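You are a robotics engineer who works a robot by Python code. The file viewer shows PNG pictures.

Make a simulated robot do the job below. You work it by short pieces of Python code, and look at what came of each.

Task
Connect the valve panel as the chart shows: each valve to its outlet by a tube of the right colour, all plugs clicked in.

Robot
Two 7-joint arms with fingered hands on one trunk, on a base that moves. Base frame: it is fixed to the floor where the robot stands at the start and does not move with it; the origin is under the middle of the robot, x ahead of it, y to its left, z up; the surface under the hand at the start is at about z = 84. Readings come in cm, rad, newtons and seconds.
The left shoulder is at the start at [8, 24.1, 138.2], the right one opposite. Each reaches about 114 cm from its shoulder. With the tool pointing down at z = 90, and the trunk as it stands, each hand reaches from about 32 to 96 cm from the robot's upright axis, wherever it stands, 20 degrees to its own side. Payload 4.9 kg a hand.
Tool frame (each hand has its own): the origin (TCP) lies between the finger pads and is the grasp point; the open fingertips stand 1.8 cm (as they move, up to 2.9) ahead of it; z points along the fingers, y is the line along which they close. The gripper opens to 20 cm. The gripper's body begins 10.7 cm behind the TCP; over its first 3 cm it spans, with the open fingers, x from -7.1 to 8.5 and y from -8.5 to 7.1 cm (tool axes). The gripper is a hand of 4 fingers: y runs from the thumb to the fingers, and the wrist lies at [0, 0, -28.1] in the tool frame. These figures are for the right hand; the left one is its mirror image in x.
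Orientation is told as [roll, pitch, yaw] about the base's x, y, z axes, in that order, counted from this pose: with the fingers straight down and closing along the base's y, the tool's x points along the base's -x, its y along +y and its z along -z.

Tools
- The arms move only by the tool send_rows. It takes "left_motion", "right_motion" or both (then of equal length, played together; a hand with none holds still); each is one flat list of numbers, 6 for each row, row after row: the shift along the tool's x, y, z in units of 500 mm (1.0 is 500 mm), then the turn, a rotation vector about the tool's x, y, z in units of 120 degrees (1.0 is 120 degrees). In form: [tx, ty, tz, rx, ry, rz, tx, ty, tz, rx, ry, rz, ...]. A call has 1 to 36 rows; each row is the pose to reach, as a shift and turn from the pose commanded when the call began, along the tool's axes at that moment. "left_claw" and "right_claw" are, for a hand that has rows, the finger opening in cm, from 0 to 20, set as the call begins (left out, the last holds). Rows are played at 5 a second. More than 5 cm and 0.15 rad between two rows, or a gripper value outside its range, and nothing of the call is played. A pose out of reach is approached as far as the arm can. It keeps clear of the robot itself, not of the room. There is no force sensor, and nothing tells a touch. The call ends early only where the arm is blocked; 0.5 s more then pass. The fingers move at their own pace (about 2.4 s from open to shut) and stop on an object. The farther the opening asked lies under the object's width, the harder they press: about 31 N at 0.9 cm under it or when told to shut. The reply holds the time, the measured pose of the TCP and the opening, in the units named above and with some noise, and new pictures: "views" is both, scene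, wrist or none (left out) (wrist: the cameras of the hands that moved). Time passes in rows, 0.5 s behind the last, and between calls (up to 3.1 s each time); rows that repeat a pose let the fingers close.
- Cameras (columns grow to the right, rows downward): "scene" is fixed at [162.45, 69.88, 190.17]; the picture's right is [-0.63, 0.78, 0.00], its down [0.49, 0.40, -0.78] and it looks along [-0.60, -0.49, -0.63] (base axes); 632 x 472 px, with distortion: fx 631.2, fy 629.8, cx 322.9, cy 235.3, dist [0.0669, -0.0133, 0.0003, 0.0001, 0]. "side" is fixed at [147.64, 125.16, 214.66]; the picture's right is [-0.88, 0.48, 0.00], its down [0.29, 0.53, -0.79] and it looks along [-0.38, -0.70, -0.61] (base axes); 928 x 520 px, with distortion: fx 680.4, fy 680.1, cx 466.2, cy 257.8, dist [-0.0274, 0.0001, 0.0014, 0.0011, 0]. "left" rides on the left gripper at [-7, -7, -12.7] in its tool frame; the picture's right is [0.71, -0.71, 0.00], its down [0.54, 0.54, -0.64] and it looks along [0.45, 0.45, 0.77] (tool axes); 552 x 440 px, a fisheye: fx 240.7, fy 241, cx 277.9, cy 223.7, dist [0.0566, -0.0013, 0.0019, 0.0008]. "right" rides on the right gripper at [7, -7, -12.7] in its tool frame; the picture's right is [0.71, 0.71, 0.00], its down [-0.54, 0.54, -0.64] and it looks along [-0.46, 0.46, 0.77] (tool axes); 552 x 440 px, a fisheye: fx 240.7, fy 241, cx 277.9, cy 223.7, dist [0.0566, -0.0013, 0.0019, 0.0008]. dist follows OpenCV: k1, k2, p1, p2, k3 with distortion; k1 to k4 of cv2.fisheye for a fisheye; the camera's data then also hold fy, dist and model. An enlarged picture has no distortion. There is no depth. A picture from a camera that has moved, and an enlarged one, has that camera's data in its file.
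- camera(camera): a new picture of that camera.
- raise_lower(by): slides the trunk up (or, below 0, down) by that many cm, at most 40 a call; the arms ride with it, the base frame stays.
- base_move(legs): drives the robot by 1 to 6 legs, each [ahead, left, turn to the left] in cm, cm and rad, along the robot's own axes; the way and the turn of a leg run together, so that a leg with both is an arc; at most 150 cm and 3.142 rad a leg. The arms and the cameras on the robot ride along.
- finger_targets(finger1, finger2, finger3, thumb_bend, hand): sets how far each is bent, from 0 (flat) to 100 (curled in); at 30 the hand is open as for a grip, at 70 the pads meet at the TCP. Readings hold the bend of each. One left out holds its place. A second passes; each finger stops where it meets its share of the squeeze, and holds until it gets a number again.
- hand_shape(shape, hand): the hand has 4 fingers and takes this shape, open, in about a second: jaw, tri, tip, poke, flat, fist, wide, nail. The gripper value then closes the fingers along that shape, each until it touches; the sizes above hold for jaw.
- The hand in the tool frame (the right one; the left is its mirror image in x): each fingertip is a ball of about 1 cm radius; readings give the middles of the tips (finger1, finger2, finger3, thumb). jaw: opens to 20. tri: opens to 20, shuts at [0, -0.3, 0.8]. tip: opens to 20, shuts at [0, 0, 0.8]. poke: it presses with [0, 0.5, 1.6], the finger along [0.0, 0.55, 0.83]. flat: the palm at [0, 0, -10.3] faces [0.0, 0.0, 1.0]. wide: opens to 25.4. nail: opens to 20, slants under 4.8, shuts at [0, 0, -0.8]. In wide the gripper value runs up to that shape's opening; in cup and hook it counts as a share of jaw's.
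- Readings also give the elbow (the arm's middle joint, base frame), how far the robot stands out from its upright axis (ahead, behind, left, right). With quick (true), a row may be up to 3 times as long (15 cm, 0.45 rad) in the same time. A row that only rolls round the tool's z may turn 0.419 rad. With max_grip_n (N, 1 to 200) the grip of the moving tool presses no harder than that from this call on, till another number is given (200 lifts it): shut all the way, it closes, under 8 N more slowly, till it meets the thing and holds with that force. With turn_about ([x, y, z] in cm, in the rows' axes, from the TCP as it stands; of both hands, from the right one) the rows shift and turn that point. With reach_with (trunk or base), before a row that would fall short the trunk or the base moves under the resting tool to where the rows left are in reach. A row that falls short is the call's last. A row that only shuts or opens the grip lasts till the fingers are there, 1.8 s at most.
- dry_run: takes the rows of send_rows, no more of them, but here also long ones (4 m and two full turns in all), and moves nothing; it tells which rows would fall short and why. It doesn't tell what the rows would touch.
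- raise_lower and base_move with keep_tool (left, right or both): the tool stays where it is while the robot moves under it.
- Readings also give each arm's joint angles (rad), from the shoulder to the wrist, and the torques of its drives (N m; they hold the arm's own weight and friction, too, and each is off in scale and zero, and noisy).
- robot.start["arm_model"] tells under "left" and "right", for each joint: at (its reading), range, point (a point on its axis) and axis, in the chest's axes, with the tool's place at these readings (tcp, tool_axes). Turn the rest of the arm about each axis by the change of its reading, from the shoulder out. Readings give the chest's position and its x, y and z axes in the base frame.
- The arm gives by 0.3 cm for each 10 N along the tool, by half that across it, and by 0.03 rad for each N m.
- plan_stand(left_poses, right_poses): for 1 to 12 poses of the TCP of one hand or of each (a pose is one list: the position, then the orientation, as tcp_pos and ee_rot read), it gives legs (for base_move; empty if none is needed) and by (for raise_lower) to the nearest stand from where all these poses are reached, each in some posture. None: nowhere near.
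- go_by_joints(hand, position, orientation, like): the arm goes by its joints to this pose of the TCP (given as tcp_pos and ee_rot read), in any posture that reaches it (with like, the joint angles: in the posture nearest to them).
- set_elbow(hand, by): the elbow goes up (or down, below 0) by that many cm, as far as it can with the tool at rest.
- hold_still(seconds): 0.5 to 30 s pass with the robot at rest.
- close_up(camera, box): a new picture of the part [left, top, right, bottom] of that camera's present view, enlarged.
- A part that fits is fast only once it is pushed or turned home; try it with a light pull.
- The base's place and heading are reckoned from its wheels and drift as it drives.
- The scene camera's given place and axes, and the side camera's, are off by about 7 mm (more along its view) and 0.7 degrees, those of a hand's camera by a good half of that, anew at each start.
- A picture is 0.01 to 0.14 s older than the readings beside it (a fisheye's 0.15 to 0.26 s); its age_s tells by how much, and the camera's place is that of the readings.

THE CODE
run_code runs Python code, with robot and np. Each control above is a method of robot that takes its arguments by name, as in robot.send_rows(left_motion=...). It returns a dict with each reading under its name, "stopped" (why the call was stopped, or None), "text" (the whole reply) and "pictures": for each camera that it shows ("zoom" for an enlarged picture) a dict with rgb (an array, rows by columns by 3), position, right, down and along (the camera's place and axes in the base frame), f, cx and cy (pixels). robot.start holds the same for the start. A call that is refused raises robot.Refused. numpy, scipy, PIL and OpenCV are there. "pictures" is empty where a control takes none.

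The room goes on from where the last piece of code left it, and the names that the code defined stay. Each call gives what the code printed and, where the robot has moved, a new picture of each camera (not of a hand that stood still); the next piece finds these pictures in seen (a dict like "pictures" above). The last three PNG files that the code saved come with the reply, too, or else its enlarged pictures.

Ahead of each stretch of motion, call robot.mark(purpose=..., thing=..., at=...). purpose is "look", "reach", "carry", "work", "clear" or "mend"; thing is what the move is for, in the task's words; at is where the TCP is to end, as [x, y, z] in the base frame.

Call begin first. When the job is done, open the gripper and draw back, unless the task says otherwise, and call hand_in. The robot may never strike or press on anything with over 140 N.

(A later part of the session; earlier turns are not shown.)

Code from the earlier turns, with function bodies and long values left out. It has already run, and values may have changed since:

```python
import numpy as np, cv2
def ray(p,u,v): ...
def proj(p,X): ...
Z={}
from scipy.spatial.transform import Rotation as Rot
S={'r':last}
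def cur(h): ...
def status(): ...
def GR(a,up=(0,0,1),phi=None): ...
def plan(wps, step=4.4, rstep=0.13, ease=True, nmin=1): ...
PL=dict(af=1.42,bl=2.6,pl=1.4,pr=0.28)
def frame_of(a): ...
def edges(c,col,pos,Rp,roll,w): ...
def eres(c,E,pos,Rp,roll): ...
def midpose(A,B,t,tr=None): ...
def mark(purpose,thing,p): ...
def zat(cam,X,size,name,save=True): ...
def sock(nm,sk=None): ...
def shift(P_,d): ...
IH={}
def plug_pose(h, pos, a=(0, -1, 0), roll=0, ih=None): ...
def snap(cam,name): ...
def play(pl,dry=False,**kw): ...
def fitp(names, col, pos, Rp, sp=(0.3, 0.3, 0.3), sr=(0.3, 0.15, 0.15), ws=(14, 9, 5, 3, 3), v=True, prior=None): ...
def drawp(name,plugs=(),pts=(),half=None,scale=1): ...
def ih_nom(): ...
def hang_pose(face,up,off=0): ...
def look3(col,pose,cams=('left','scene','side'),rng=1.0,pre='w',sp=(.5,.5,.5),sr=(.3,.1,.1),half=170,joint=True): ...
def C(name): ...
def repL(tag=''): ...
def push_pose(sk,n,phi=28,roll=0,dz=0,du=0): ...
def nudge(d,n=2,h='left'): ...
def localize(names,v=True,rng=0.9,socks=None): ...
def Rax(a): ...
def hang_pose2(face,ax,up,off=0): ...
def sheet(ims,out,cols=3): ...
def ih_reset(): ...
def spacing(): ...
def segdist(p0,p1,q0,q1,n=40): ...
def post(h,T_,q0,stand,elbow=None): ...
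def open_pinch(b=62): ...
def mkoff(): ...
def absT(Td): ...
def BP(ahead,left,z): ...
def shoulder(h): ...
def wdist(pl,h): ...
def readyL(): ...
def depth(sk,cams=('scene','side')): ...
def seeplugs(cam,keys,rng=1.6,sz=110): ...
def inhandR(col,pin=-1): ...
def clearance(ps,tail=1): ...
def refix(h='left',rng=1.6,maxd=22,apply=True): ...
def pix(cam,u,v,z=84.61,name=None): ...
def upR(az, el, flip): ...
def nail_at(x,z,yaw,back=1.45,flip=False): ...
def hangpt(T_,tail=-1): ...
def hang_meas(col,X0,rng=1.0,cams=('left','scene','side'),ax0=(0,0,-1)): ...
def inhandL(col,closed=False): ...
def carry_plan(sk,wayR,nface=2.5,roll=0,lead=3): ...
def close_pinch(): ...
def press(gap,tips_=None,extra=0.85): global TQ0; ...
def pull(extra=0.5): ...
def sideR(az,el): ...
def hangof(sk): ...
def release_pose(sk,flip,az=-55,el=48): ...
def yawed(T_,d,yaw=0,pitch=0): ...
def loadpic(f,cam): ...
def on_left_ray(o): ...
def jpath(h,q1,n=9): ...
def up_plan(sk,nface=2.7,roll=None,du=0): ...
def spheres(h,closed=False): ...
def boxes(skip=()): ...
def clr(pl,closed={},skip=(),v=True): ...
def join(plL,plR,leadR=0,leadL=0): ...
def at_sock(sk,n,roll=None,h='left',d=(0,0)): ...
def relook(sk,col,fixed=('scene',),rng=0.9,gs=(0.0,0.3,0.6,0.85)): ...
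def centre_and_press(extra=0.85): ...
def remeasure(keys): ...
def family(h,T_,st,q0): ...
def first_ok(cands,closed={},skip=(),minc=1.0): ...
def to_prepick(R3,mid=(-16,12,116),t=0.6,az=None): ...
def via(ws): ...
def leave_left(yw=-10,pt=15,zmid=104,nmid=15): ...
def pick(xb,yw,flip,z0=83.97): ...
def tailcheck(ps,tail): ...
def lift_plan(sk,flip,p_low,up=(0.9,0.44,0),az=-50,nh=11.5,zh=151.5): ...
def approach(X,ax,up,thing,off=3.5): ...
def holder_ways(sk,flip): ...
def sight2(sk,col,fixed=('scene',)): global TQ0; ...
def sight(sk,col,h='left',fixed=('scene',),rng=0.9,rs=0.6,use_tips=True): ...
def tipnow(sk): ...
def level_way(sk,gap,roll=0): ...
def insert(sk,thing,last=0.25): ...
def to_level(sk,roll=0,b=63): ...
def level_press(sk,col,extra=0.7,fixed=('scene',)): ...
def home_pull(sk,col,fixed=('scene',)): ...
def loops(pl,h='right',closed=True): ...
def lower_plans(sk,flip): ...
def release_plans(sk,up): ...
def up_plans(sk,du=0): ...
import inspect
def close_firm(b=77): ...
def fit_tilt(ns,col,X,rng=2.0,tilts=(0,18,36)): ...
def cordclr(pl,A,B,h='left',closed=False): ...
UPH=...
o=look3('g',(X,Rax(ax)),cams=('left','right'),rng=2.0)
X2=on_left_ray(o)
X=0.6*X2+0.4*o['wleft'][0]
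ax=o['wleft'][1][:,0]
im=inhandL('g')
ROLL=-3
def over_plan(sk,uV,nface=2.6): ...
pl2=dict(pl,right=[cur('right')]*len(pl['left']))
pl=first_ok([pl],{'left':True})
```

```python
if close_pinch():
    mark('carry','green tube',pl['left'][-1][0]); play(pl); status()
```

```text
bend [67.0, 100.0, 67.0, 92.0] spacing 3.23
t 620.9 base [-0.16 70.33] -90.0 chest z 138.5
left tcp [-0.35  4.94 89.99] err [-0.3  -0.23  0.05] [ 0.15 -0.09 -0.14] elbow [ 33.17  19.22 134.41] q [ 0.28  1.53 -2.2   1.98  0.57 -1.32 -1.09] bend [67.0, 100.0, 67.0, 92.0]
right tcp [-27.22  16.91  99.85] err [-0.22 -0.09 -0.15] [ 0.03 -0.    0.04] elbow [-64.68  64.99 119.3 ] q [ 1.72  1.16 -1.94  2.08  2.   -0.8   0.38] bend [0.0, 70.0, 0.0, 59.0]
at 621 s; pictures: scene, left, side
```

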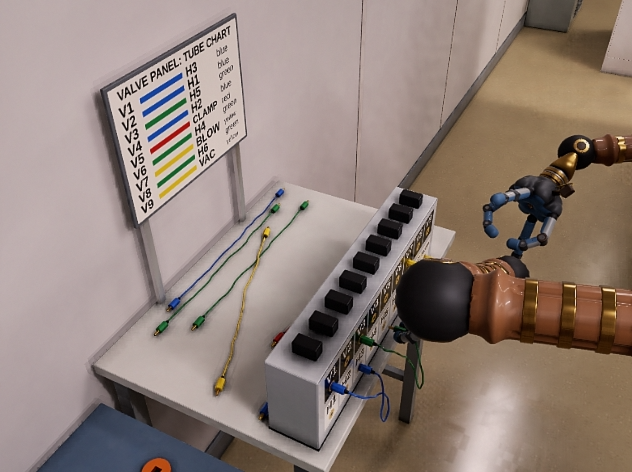

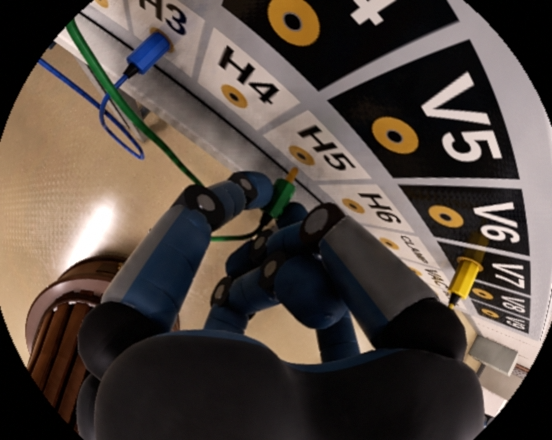

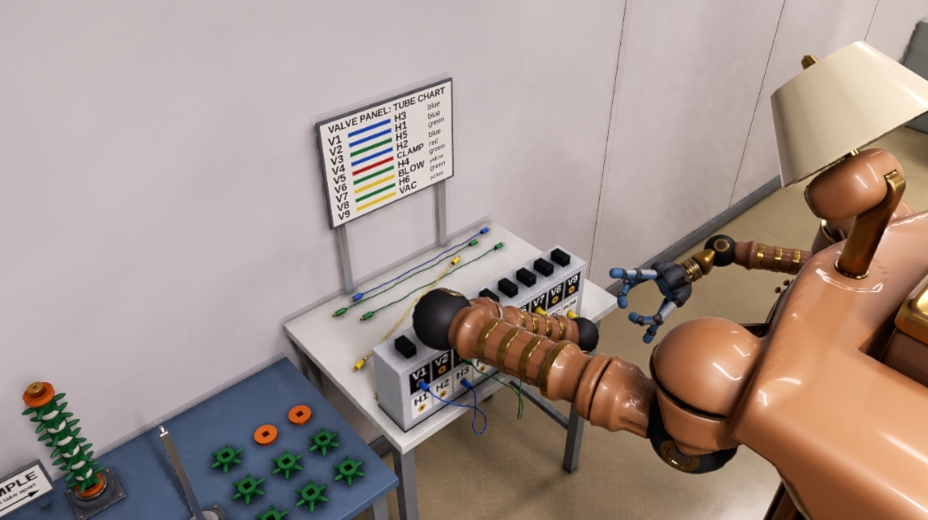

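```python
sight2('H5','g',('scene','right'))
```

```text
left [('H5', 60), ('V4', 60), ('V5', 60), ('V6', 56), ('H4', 50)] shift [-0.17 -0.22  0.08] rot [ 0.12 -0.02 -0.01] res 0.5
scene [('V4', 59), ('H4', 25), ('H5', 46), ('H6', 36)] shift [-0.01 -0.01  0.01] rot [ 0. -0.  0.] res 0.2
right [('V5', 60), ('V6', 60), ('H5', 59), ('H6', 48), ('V4', 33), ('V5', 56), ('V6', 56), ('V8', 60), ('H7', 49), ('H8', 58)] shift [0.08 0.04 0.18] rot [-0.01  0.05 -0.1 ] res 0.4
left face from pinch (ax,left,up) [ 1.78  0.13 -0.23] axis left/up deg [ 2.9 -1.1]
edges [np.int64(130), np.int64(68), np.int64(25)]
tip - socket (u,n,z) [-0.24  0.98 -0.07] face [-0.31  2.42 -0.05] axis err deg (u,z) [ 2.9 -1. ]
tips [-1.4   0.12  1.04  1.34 -0.03  1.09] left by tips 0.03
off [-0.14 -0.17 -0.05]
at 621 s; pictures: a.png
```

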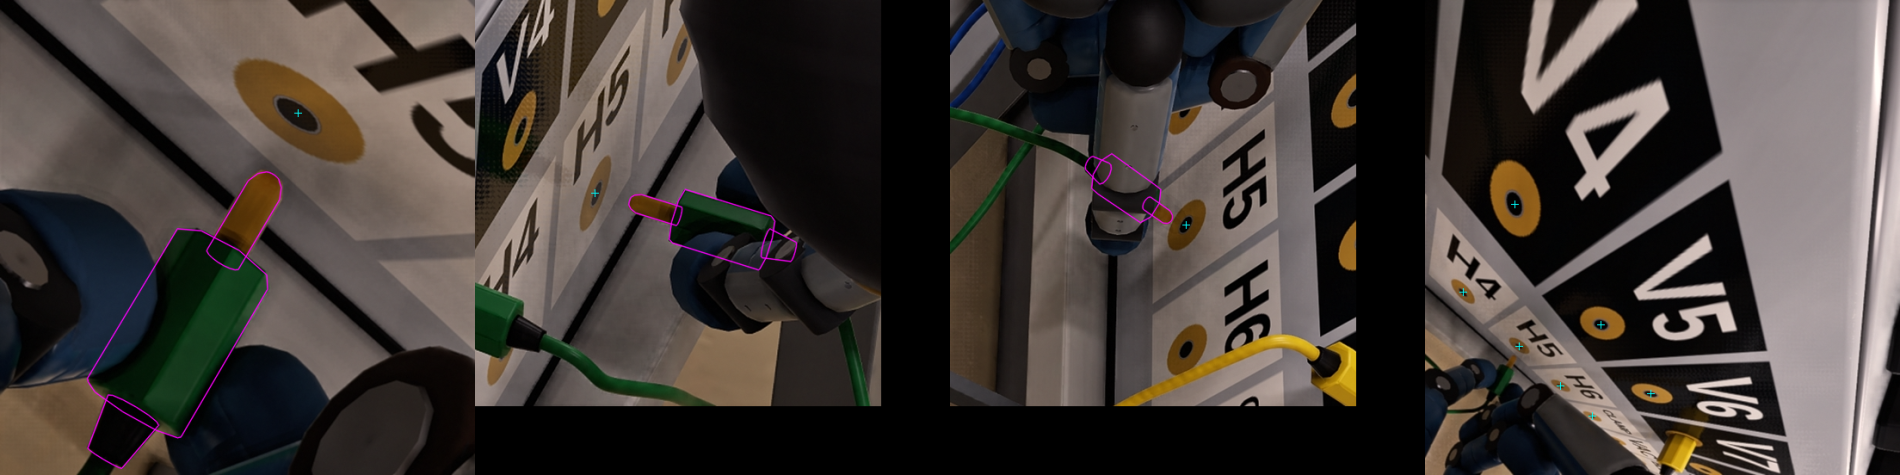

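```python
insert('H5','green tube')
```

```text
tip now [ 0.04  0.58 -0.23]
in err [-0.24 -0.02 -0.08] F on plug [-1. -1.  1.] tips [-1.51 -1.03  1.    0.82  0.28  0.79]
tip [ 0.03 -1.05  0.36]
at 624 s; pictures: scene, left, side
```

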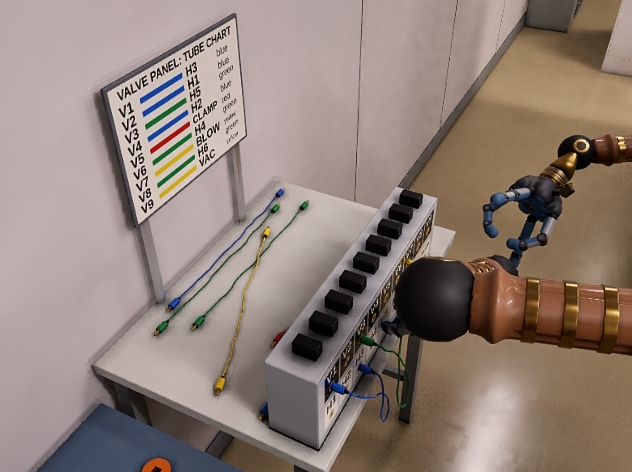

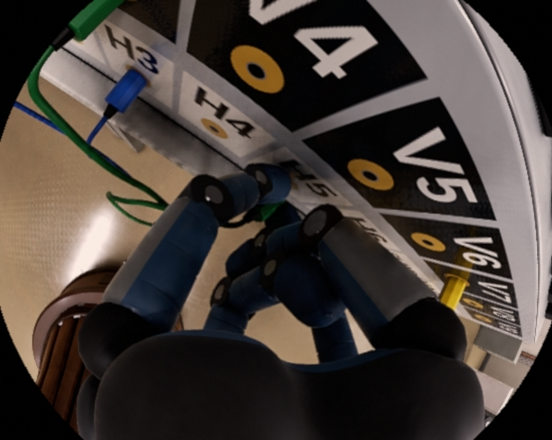

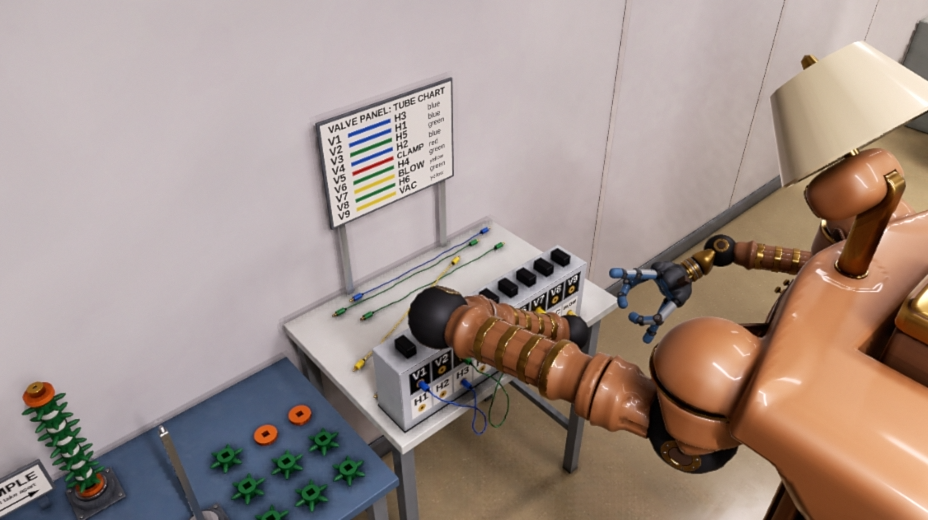

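```python
ims=relook('H5','g',gs=(0.6,0.85)); sheet(ims,'b',2)
```

```text
gap 0.59 axis(u,z) [-6.9  2.5] 49 grip point [ 0.21  2.38 -0.11] tips [ 1.42  1.15  1.49 -0.81  2.41  0.69]
at 625 s; pictures: b.png
```

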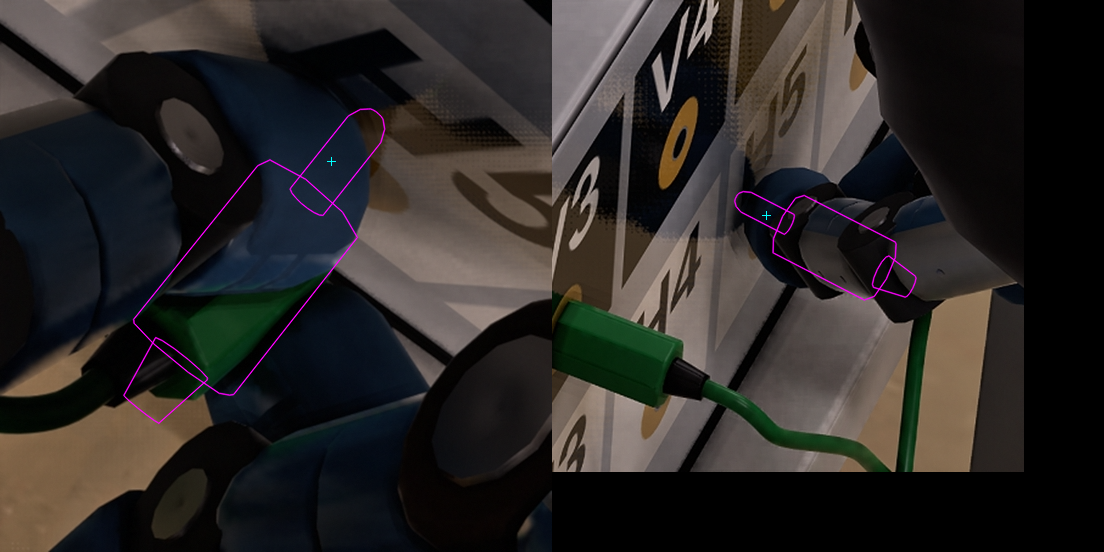

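```python
s0=sock('H5'); zat('right',s0+[0,2,0],92,'a3',0); zat('side',s0+[0,2,0],100,'a2',0); zat('left',s0+[0,2.5,0],92,'a4',0); zat('scene',s0+[0,2,0],70,'a1',0)
print(np.array(S['r']['left_fingertips']),S['r']['left_bend'])
sheet([Z['a4']['rgb'],Z['a1']['rgb'],Z['a2']['rgb']],'a',3)
sheet([cv2.resize(Z['a3']['rgb'][130:420,130:420],None,fx=3,fy=3,interpolation=cv2.INTER_CUBIC)],'b',1)
```

```text
[[-1.51 -1.03  1.  ]
 [ 0.03 -2.38 -7.93]
 [ 0.82  0.28  0.79]
 [-0.06  2.88 -3.42]] [67.0, 100.0, 70.0, 92.0]
at 625 s; pictures: a.png, b.png
```

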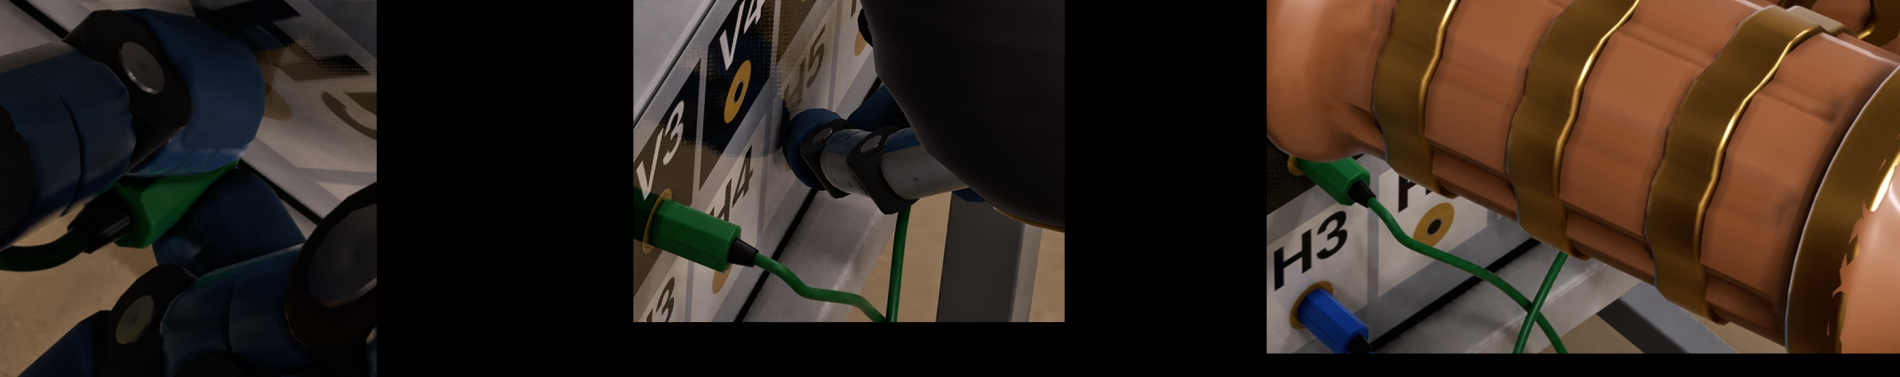

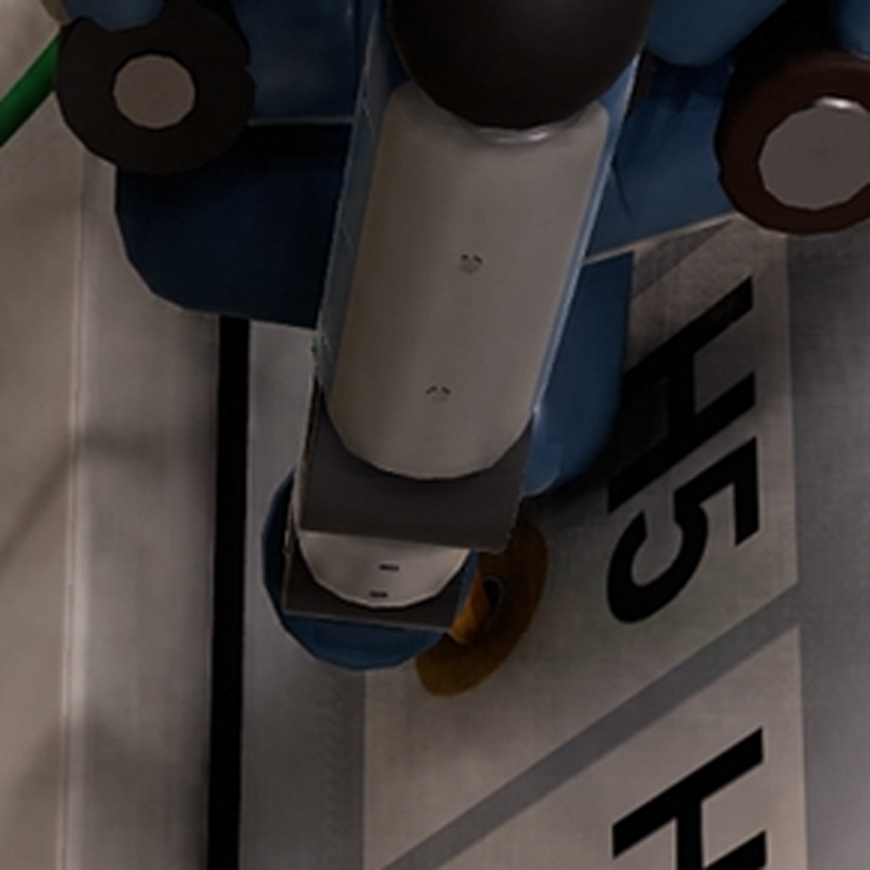

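```python
im=Z['a4']['rgb']; g=np.clip((im/255.)**0.6*255,0,255).astype(np.uint8)
sheet([cv2.resize(g,None,fx=2,fy=2,interpolation=cv2.INTER_CUBIC)],'a',1)
```

```text
at 625 s; pictures: a.png
```

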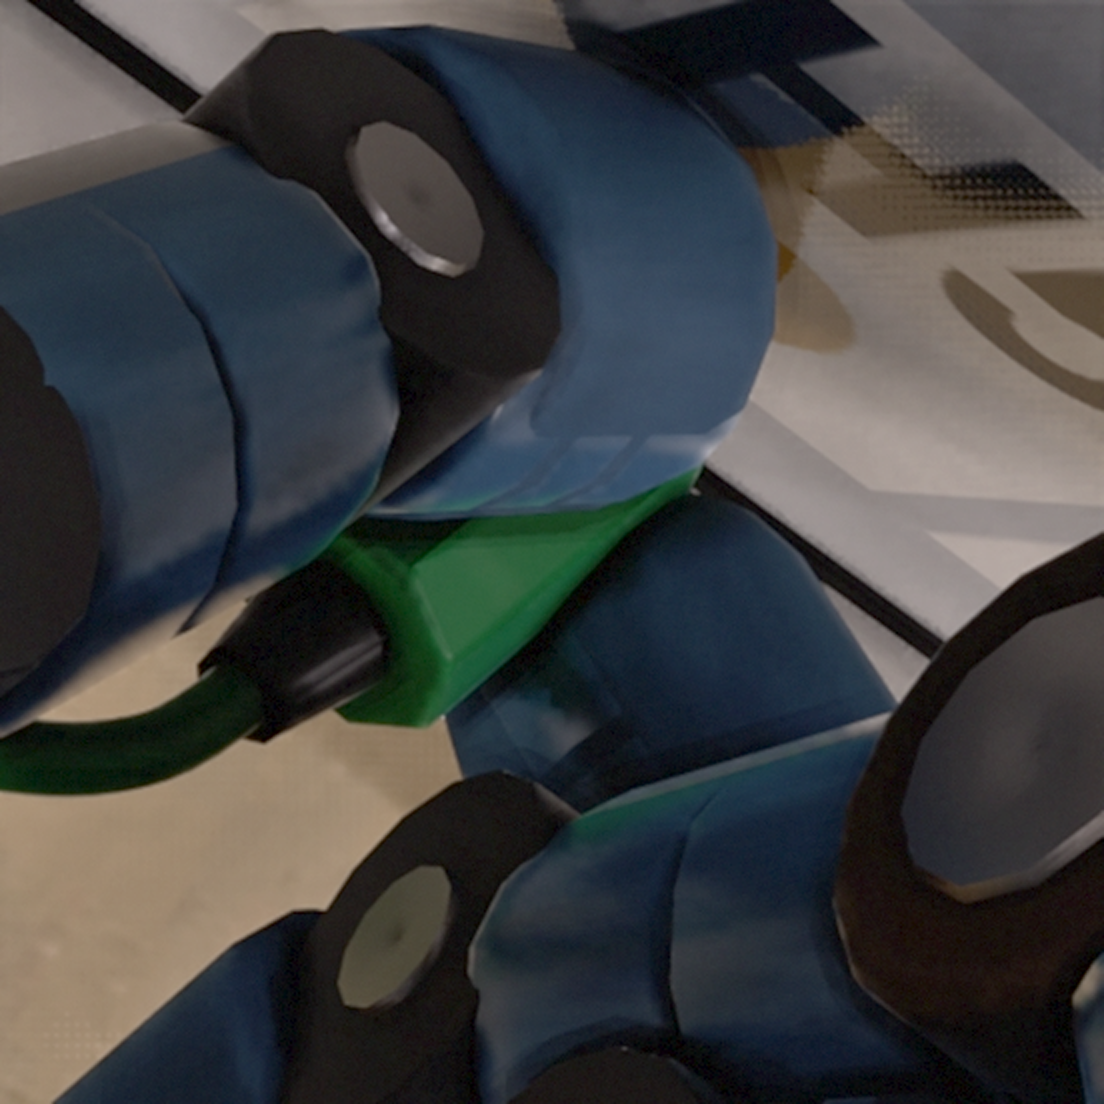

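```python
Z['a4']['dl']=Z['i1'].get('dl'); c=C('a4'); print(proj(c,s0)*2)
o1,d1=ray(c,790/2,258/2); o2,d2=ray(c,232/2,702/2)
res=[]
for nt in (0.0,0.15,-0.3):
    tip=o1+d1*((nt-o1[1])/d1[1])
    for Lt in (4.9,):
        b=d2@(tip-o2); disc=b*b-((tip-o2)@(tip-o2)-Lt**2)
        for sg in (-1,1):
            if disc<0: continue
            tail=o2+d2*(b+sg*np.sqrt(disc)); a=(tip-tail)/Lt; print(nt,sg,'tip',tip-s0,'tail',tail-s0,'axis',a)
            for ro in (0,15,30):
                R0_=frame_of(a)@Rot.from_euler('x',np.radians(ro)).as_matrix()
                p,R_=fitp(['a4'],'g',tip-a*PL['pl'],R0_,sp=(.2,.2,.2),sr=(.3,.1,.1),ws=(8,5,3),v=False)
                sc=(np.abs(eres(c,edges(c,'g',p,R_,0,3)[0],p,R_,0))<1.3).sum(); res.append((sc,p,R_))
res.sort(key=lambda b:-b[0])
for b in res[:4]: print(b[0],b[1]-s0,b[2][:,0],'tip',b[1]+b[2][:,0]*PL['pl']-s0)
sheet([drawp('a4',[b[1:]],[s0]) for b in res[:2]]+[drawp('a3',[res[0][1:]],[s0],half=236)],'a',3)
```

```text
[[697.95 249.05]]
0.0 -1 tip [-0.16  0.    0.98] tail [1.88 4.17 2.54] axis [-0.42 -0.85 -0.32]
0.0 1 tip [-0.16  0.    0.98] tail [ 0.45  3.87 -1.96] axis [-0.13 -0.79  0.6 ]
0.15 -1 tip [0.02 0.15 1.43] tail [2.09 4.22 3.21] axis [-0.42 -0.83 -0.36]
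0.15 1 tip [0.02 0.15 1.43] tail [ 0.53  3.89 -1.7 ] axis [-0.1  -0.76  0.64]
-0.3 -1 tip [-0.54 -0.3   0.09] tail [1.42 4.08 1.1 ] axis [-0.4  -0.89 -0.21]
-0.3 1 tip [-0.54 -0.3   0.09] tail [ 0.31  3.84 -2.39] axis [-0.17 -0.85  0.51]
51 [0.17 1.   0.39] [-0.34 -0.93 -0.15] tip [-0.31 -0.34  0.17]
50 [0.1  1.06 0.11] [-0.04 -0.82  0.57] tip [ 0.04 -0.12  0.94]
50 [0.18 1.02 0.39] [-0.34 -0.92 -0.18] tip [-0.32 -0.31  0.13]
49 [0.62 1.38 1.91] [-0.46 -0.82 -0.35] tip [-0.04  0.2   1.41]
at 625 s; pictures: a.png
```

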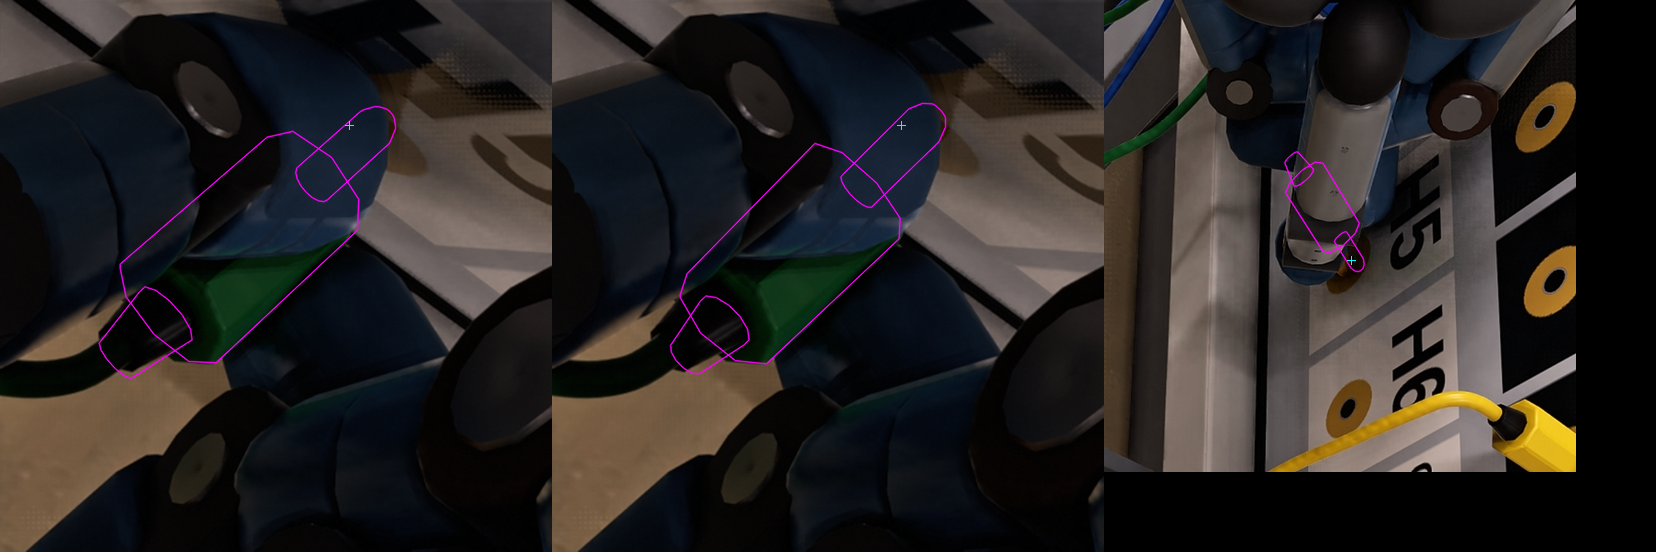

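```python
status()
mark('mend','green tube',cur('left')[0]+[0.3,2,0])
nudge([0.3,2.0,0],3); repL('out'); print(S['r']['left_bend'],'spacing %.2f'%spacing())
```

```text
t 623.7 base [-0.16 70.33] -90.0 chest z 138.5
left tcp [ 0.1   2.93 90.37] err [-0.24 -0.02 -0.08] [ 0.2  -0.18  0.11] elbow [ 34.24  19.24 135.38] q [ 0.3   1.56 -2.2   1.97  0.56 -1.25 -1.14] bend [67.0, 100.0, 70.0, 92.0]
right tcp [-27.21  16.83  99.82] err [-0.21 -0.17 -0.18] [ 0.03 -0.    0.04] elbow [-65.01  64.68 119.37] q [ 1.72  1.16 -1.94  2.07  2.   -0.8   0.38] bend [0.0, 70.0, 0.0, 59.0]
out err [-0.22 -0.12  0.05] F on plug [-1. -1. -0.] tips [-1.02 -1.23  0.7   0.82  0.43  0.82]
[70.0, 100.0, 70.0, 94.0] spacing 2.48
at 626 s; pictures: scene, left, side
```

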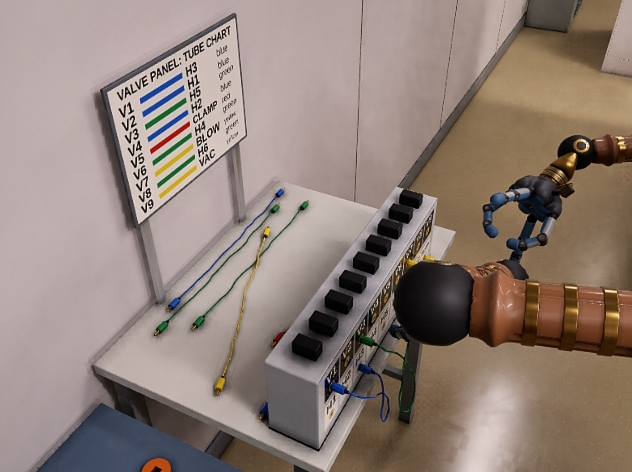

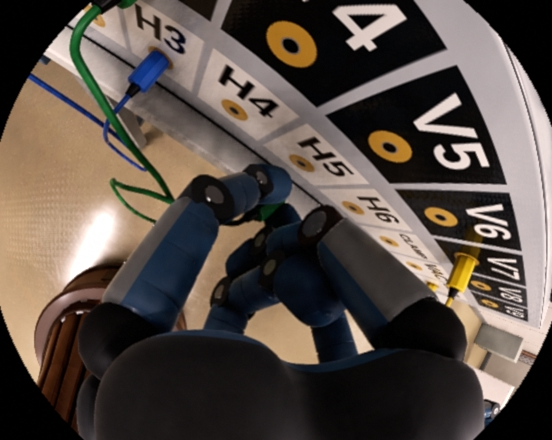

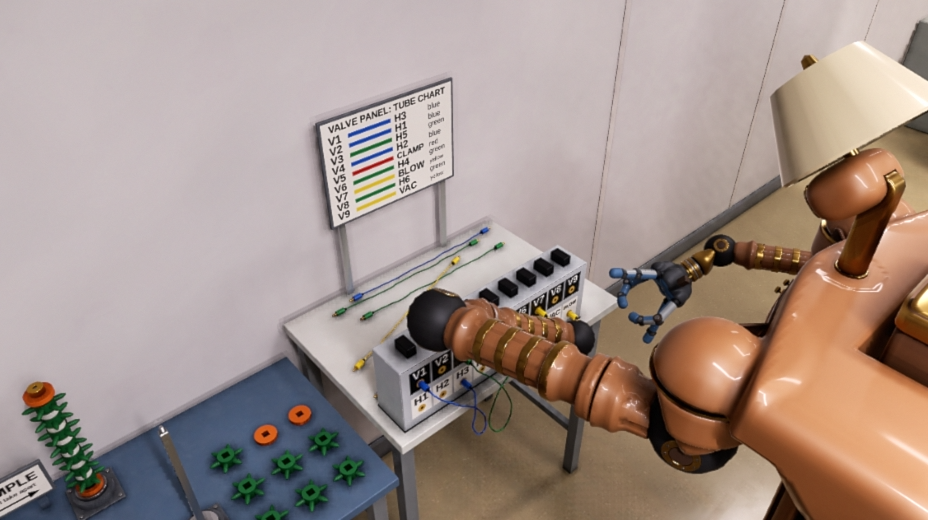

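```python
pc=s0+[0.5,4,0.3]
zat('right',pc,92,'a3',0); zat('left',pc,92,'a4',0); zat('scene',pc,70,'a1',0)
br=lambda im:np.clip((im/255.)**0.7*255,0,255).astype(np.uint8)
sheet([br(Z['a4']['rgb']),br(Z['a1']['rgb']),br(cv2.resize(Z['a3']['rgb'][138:414,138:414],None,fx=2,fy=2,interpolation=cv2.INTER_CUBIC))],'a',3)
```

```text
at 626 s; pictures: a.png
```

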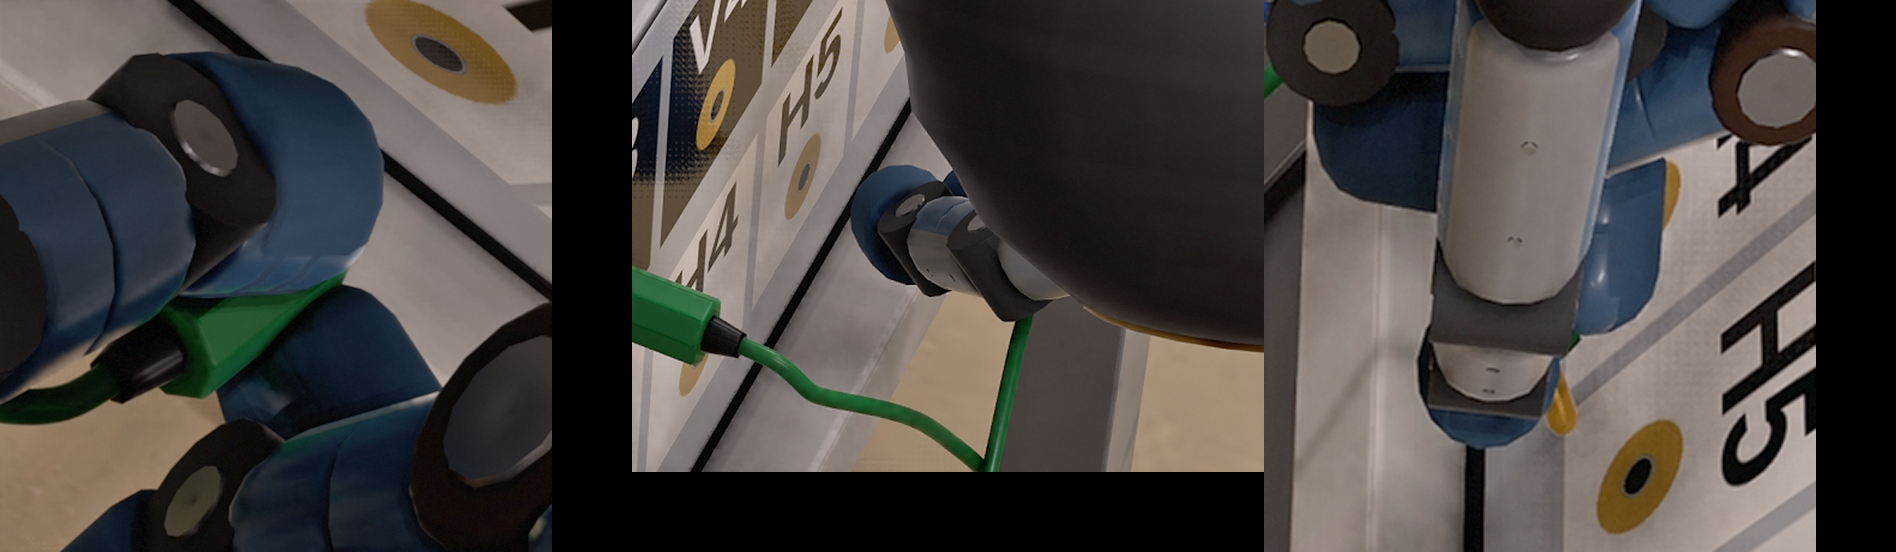

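```python
UPH=np.array([0.7,0.7,0]); T0=cur('left'); Th=hang_pose([12,7.2,50.3],UPH,0); uV=sock('V3')[0]
Mid=(np.zeros(3),GR([0,-0.6,-0.8],(1,0.15,0)))
W=[(T0[0]+[0.5,4,2],T0[1]),(np.array([5,12.5,100.]),T0[1]),(np.array([uV+3,13.5,101.]),midpose(Mid,T0,0.8)[1]),(np.array([uV+8,15.5,86.]),midpose(Mid,T0,0.2)[1]),(np.array([uV+4,14,66.]),midpose(Th,Mid,0.5)[1]),Th]
pl=plan({'left':W},rstep=0.13,step=4.0); print(wdist(pl,'left')); loops(pl,'left',True)
pl=first_ok([pl],{'left':True})
if pl: mark('mend','green tube',Th[0]); play(pl); status(); print(np.array(S['r']['left_fingertips'])[[0,2]])
```

```text
[51. 48. 44. 41. 39. 37. 37. 37. 37. 38. 40. 41. 43. 45. 48. 50. 52. 54. 57. 59. 62. 64. 67. 70. 72. 75. 78. 79.]
left to tubes [(2.0, 'V1', 22), (5.9, 'V7', 0)]
rows 28 every row is in reach
left panel 5.0 (row 0, at [-1.5  0.   0.9]); table 6.2 (row 0, at [1.5 0.  0.9]); V3 7.5 (row 0, at [-4.8  0.  -4.5])
candidate 0
t 632.2 base [-0.15 70.34] -90.0 chest z 138.27
left tcp [12.22  7.52 52.36] err [-0.28 -0.17 -0.26] [-0.28 -0.05  0.02] elbow [ 42.94  40.3  104.39] q [ 0.8   0.79 -2.39  1.03  1.3   0.27 -0.26] bend [70.0, 100.0, 70.0, 94.0]
right tcp [-27.22  16.89  99.84] err [-0.22 -0.11 -0.16] [ 0.03 -0.    0.04] elbow [-64.74  64.82 118.94] q [ 1.72  1.16 -1.93  2.08  2.   -0.8   0.38] bend [0.0, 70.0, 0.0, 59.0]
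[[-1.02 -1.23  0.7 ]
 [ 0.73  0.4   0.8 ]]
at 632 s; pictures: scene, left, side
```

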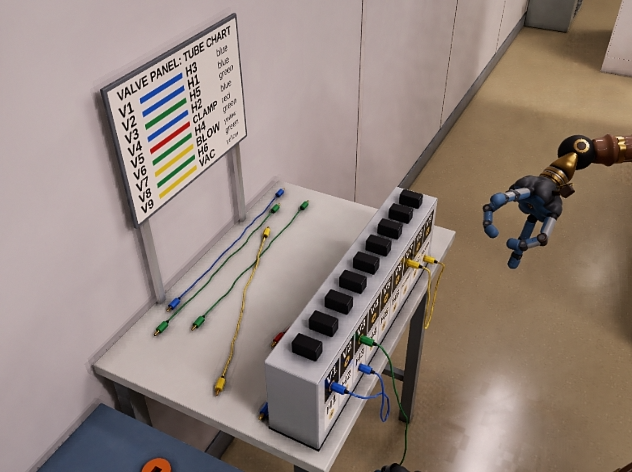

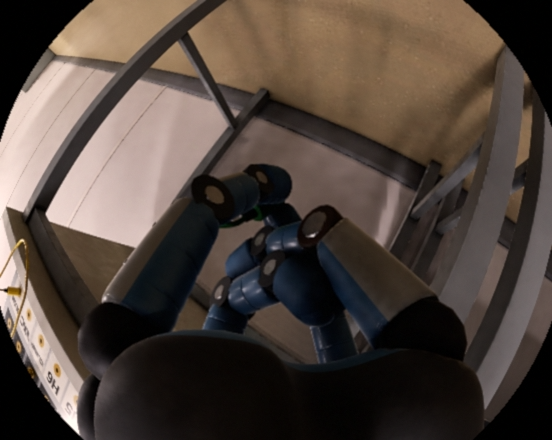

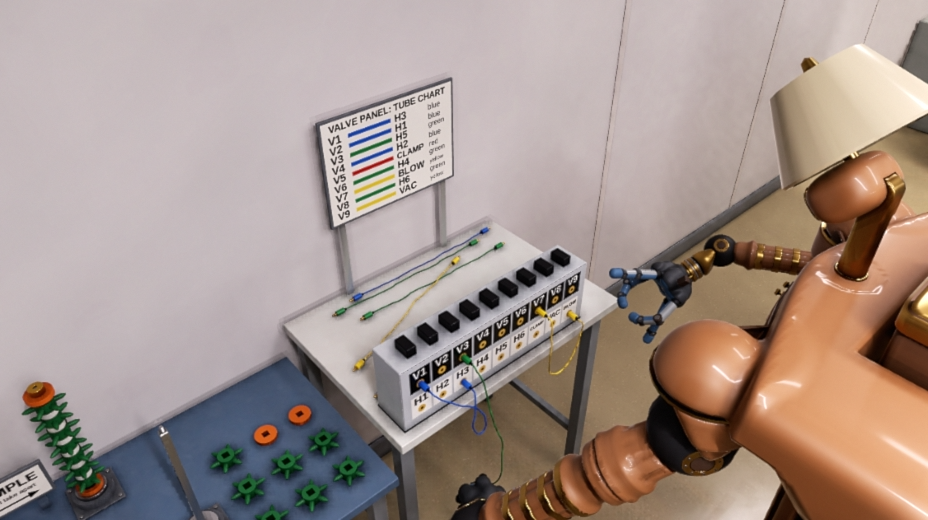

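```python
open_pinch(57); print(np.array(S['r']['left_fingertips'])[[0,2]])
```

```text
reopen [61.0, 100.0, 61.0, 93.0]
bend [56.0, 100.0, 56.0, 93.0] spacing 8.90
[[-4.46  0.    0.79]
 [ 4.44  0.02  0.83]]
at 635 s; pictures: scene, left, side
```

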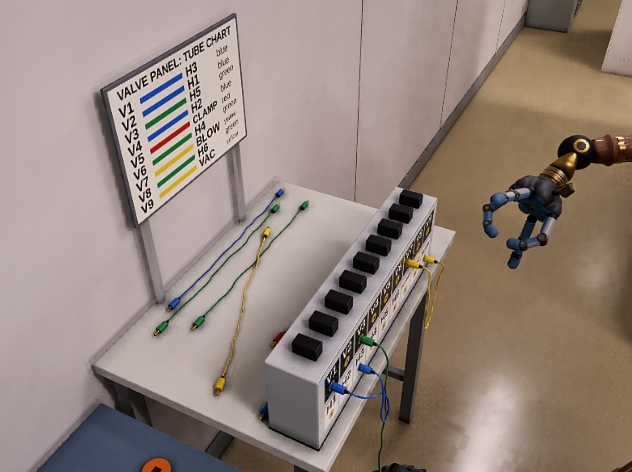

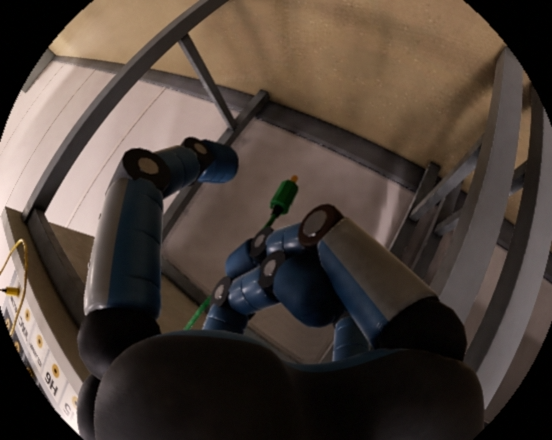

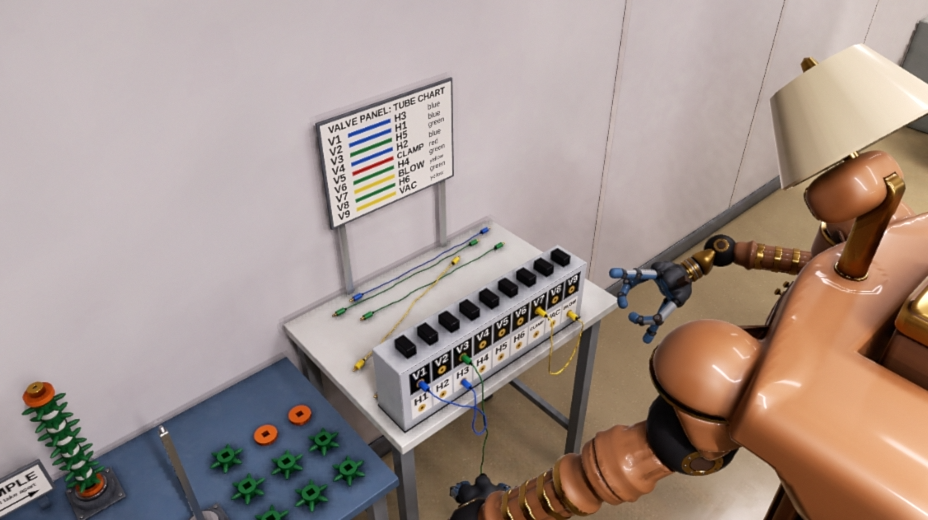

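```python
HG=np.array([12,6.8,49.])
zat('left',HG+[0,0,1],130,'wleft',0); zat('right',HG,92,'wright',0); zat('side',HG,100,'wside',0)
sheet([br(Z['wleft']['rgb']),br(Z['wright']['rgb']),Z['wside']['rgb']],'a',3)
```

```text
at 635 s; pictures: a.png
```

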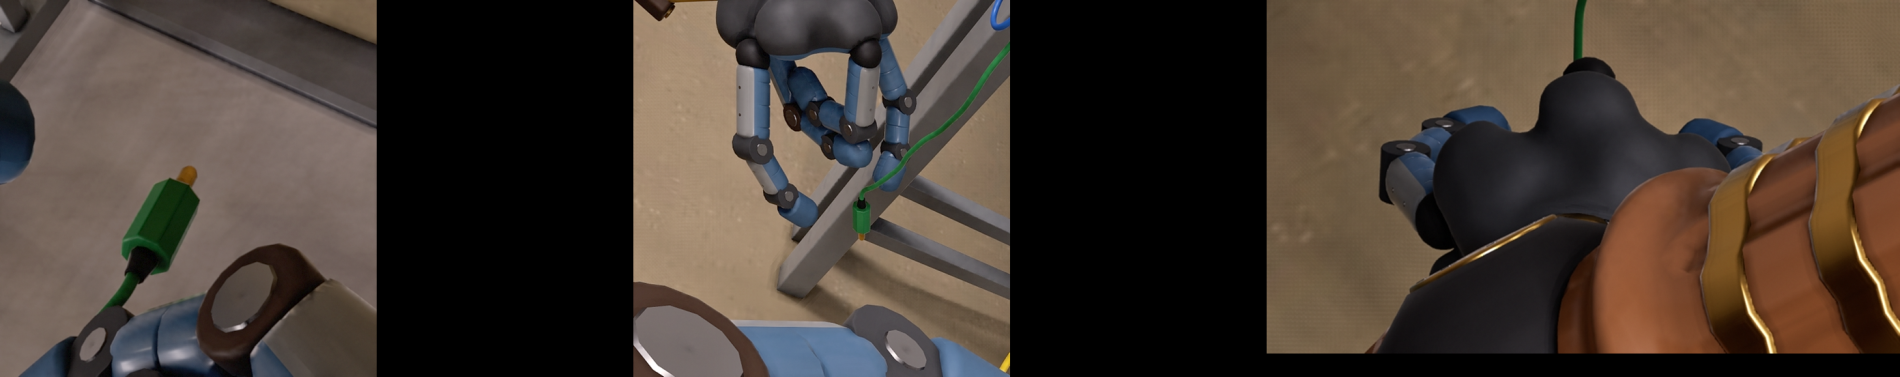

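```python
o=look3('g',(np.array([10.2,5.6,49.1]),Rax(ax)),cams=('left','right'),rng=2.0); X2=on_left_ray(o); print(X2,o['wleft'][1][:,0],o['wright'][1][:,0])
X=0.6*X2+0.4*o['wleft'][0]; ax=o['wleft'][1][:,0]
for up in ((0.7,0.7,0),(0.45,0.9,0),(0.25,1,0),(0.1,1,0)):
    p_={'left':[hang_pose2(X,ax,up,1.8),hang_pose2(X,ax,up,0)]}; print(up,wdist(p_,'left'))
```

```text
['wleft'] [10.93  4.47 49.37] axis [-0.22 -0.39 -0.89] d [ 0.46  0.07 -0.44] [12.1  3.9 -2.8] ['110/154']
['wright'] [10.53  4.69 49.59] axis [-0.22 -0.4  -0.89] d [ 0.03  0.01 -0.12] [-0.5  4.9 -2.5] ['38/42']
tri [10.85  4.52 49.3 ] [0.12 0.12]
[10.93  4.46 49.37] [-0.22 -0.39 -0.89] [-0.22 -0.4  -0.89]
(0.7, 0.7, 0) [89. 89.]
(0.45, 0.9, 0) [87. 87.]
(0.25, 1, 0) [86. 86.]
(0.1, 1, 0) [86. 86.]
at 635 s; pictures: a.png
```

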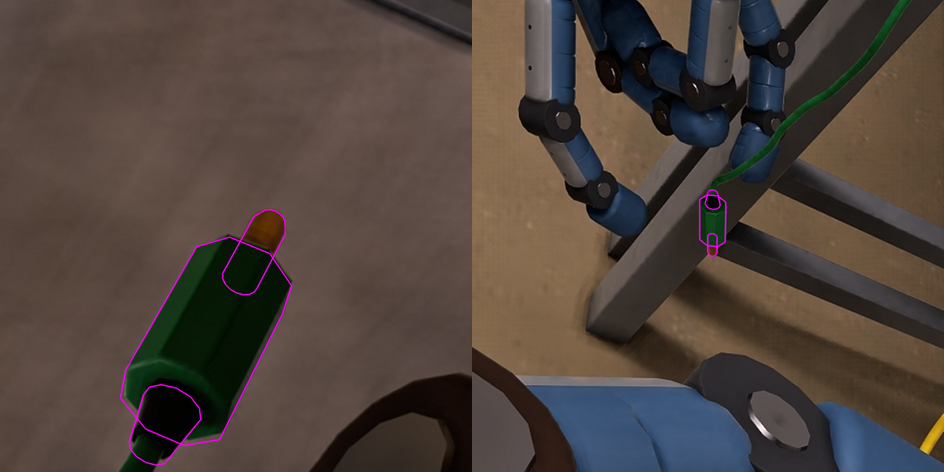

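```python
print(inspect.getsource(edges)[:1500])
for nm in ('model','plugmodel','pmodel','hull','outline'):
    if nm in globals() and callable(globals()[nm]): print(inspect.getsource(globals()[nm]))
res=[]
for ro in (0,10,20,30,40,50):
    R0_=Rax(ax)@Rot.from_euler('x',np.radians(ro)).as_matrix()
    p,R_=fitp(['wleft'],'g',X,R0_,sp=(.3,.3,.3),sr=(.3,.08,.08),ws=(7,4,3),v=False)
    sc=(np.abs(eres(C('wleft'),edges(C('wleft'),'g',p,R_,0,3)[0],p,R_,0))<1.3).sum(); res.append((sc,p,R_)); print(ro,sc,p,R_[:,0],R_[:,1])
res.sort(key=lambda b:-b[0]); sheet([drawp('wleft',[res[0][1:]])],'a',1)
```

```text
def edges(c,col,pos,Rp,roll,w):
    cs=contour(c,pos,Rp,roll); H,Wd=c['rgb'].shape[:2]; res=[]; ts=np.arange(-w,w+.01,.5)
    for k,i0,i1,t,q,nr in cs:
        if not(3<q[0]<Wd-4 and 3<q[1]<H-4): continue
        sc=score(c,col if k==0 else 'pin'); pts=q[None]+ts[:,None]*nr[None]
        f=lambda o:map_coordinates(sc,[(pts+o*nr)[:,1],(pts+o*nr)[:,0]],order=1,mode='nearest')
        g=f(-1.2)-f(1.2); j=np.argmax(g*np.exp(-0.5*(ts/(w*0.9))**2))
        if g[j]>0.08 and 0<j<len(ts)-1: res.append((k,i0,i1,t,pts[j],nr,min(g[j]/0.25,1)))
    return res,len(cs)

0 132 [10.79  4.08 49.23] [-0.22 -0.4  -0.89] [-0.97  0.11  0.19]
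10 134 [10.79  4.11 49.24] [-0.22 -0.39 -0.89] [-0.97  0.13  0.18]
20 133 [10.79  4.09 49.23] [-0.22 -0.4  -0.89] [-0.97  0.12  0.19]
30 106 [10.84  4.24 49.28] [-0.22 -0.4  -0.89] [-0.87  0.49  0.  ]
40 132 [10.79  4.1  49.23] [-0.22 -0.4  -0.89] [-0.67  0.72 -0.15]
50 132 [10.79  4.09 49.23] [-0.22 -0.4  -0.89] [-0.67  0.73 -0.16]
at 635 s; pictures: a.png
```

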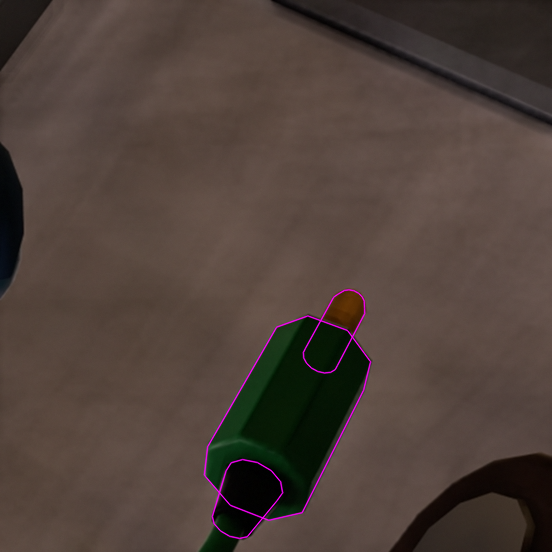

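```python
X=np.array([10.85,4.3,49.3]); ax=res[0][2][:,0]; UPH=np.array([0.1,1,0])
approach(X+[0.25,0.1,0.1],ax,UPH,'green tube',off=1.8)
```

```text
rows 9 every row is in reach
left legL 8.6 (row 0, at [ 7.3  0.  -4.5]); blue 14.7 (row 0, at [  4.   0. -13.]); table 16.4 (row 0, at [  0.   4. -13.])
candidate 0
t 637.9 base [-0.16 70.33] -90.0 chest z 138.37
left tcp [11.36  5.92 51.08] err [-0.26 -0.03 -0.1 ] [ 0.07 -0.15  0.08] elbow [23.76 47.5  95.98] q [ 0.28  0.33 -1.66  0.4   1.43  0.92 -0.09] bend [56.0, 100.0, 56.0, 93.0]
right tcp [-27.24  16.89  99.84] err [-0.24 -0.11 -0.16] [ 0.03 -0.    0.04] elbow [-64.98  64.64 119.2 ] q [ 1.72  1.16 -1.93  2.08  2.   -0.8   0.38] bend [0.0, 70.0, 0.0, 59.0]
at 638 s; pictures: scene, left, side
```

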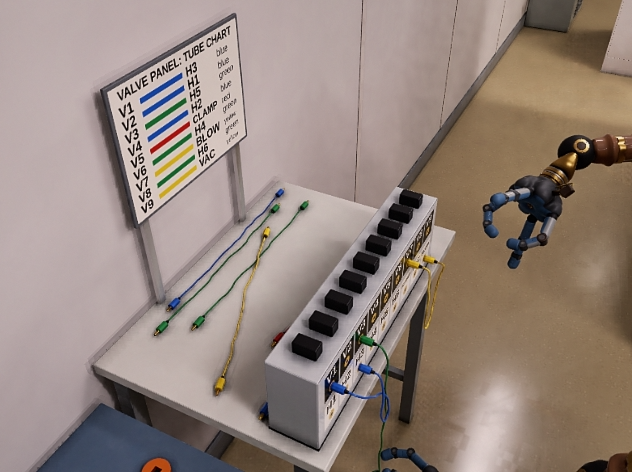

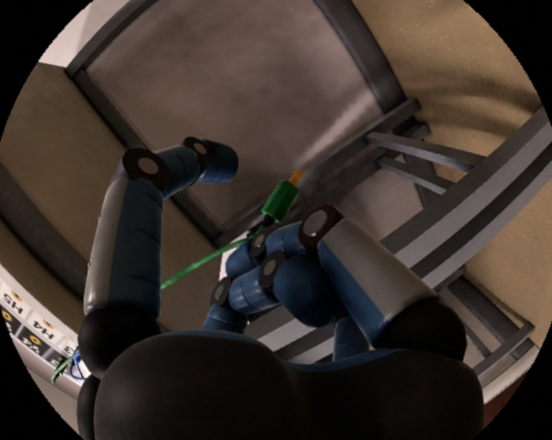

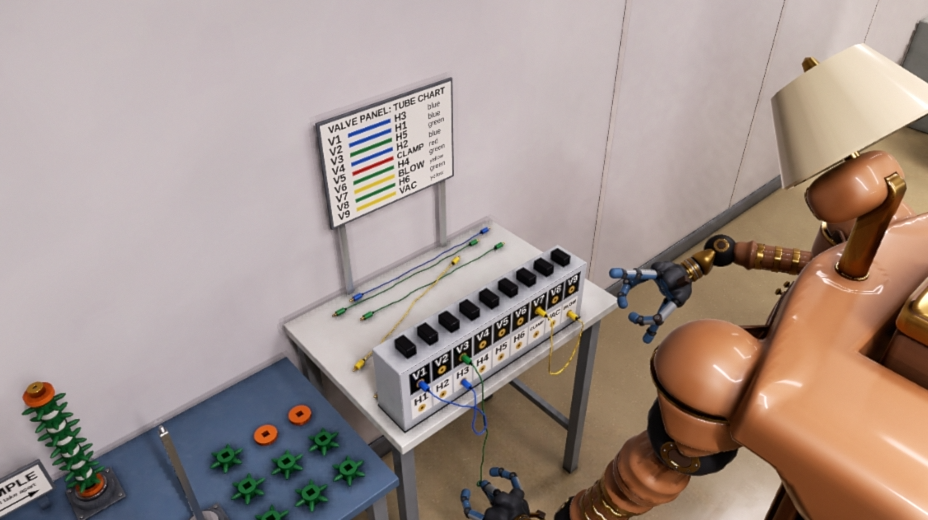

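```python
im=inhandL('g'); print(IH['left']['R']); print(np.array(S['r']['left_fingertips'])[[0,2]]); zat('right',X,92,'a3',0); sheet([br(im),br(Z['a3']['rgb'])],'a',2)
```

```text
left face from pinch (ax,left,up) [ 1.76 -0.2  -0.16] axis left/up deg [0.9 0.3]
edges 186
[[-0.02 -1.   -0.03]
 [-0.78  0.03 -0.62]
 [ 0.63  0.01 -0.78]]
[[-4.46  0.    0.79]
 [ 4.44  0.02  0.83]]
at 638 s; pictures: a.png
```

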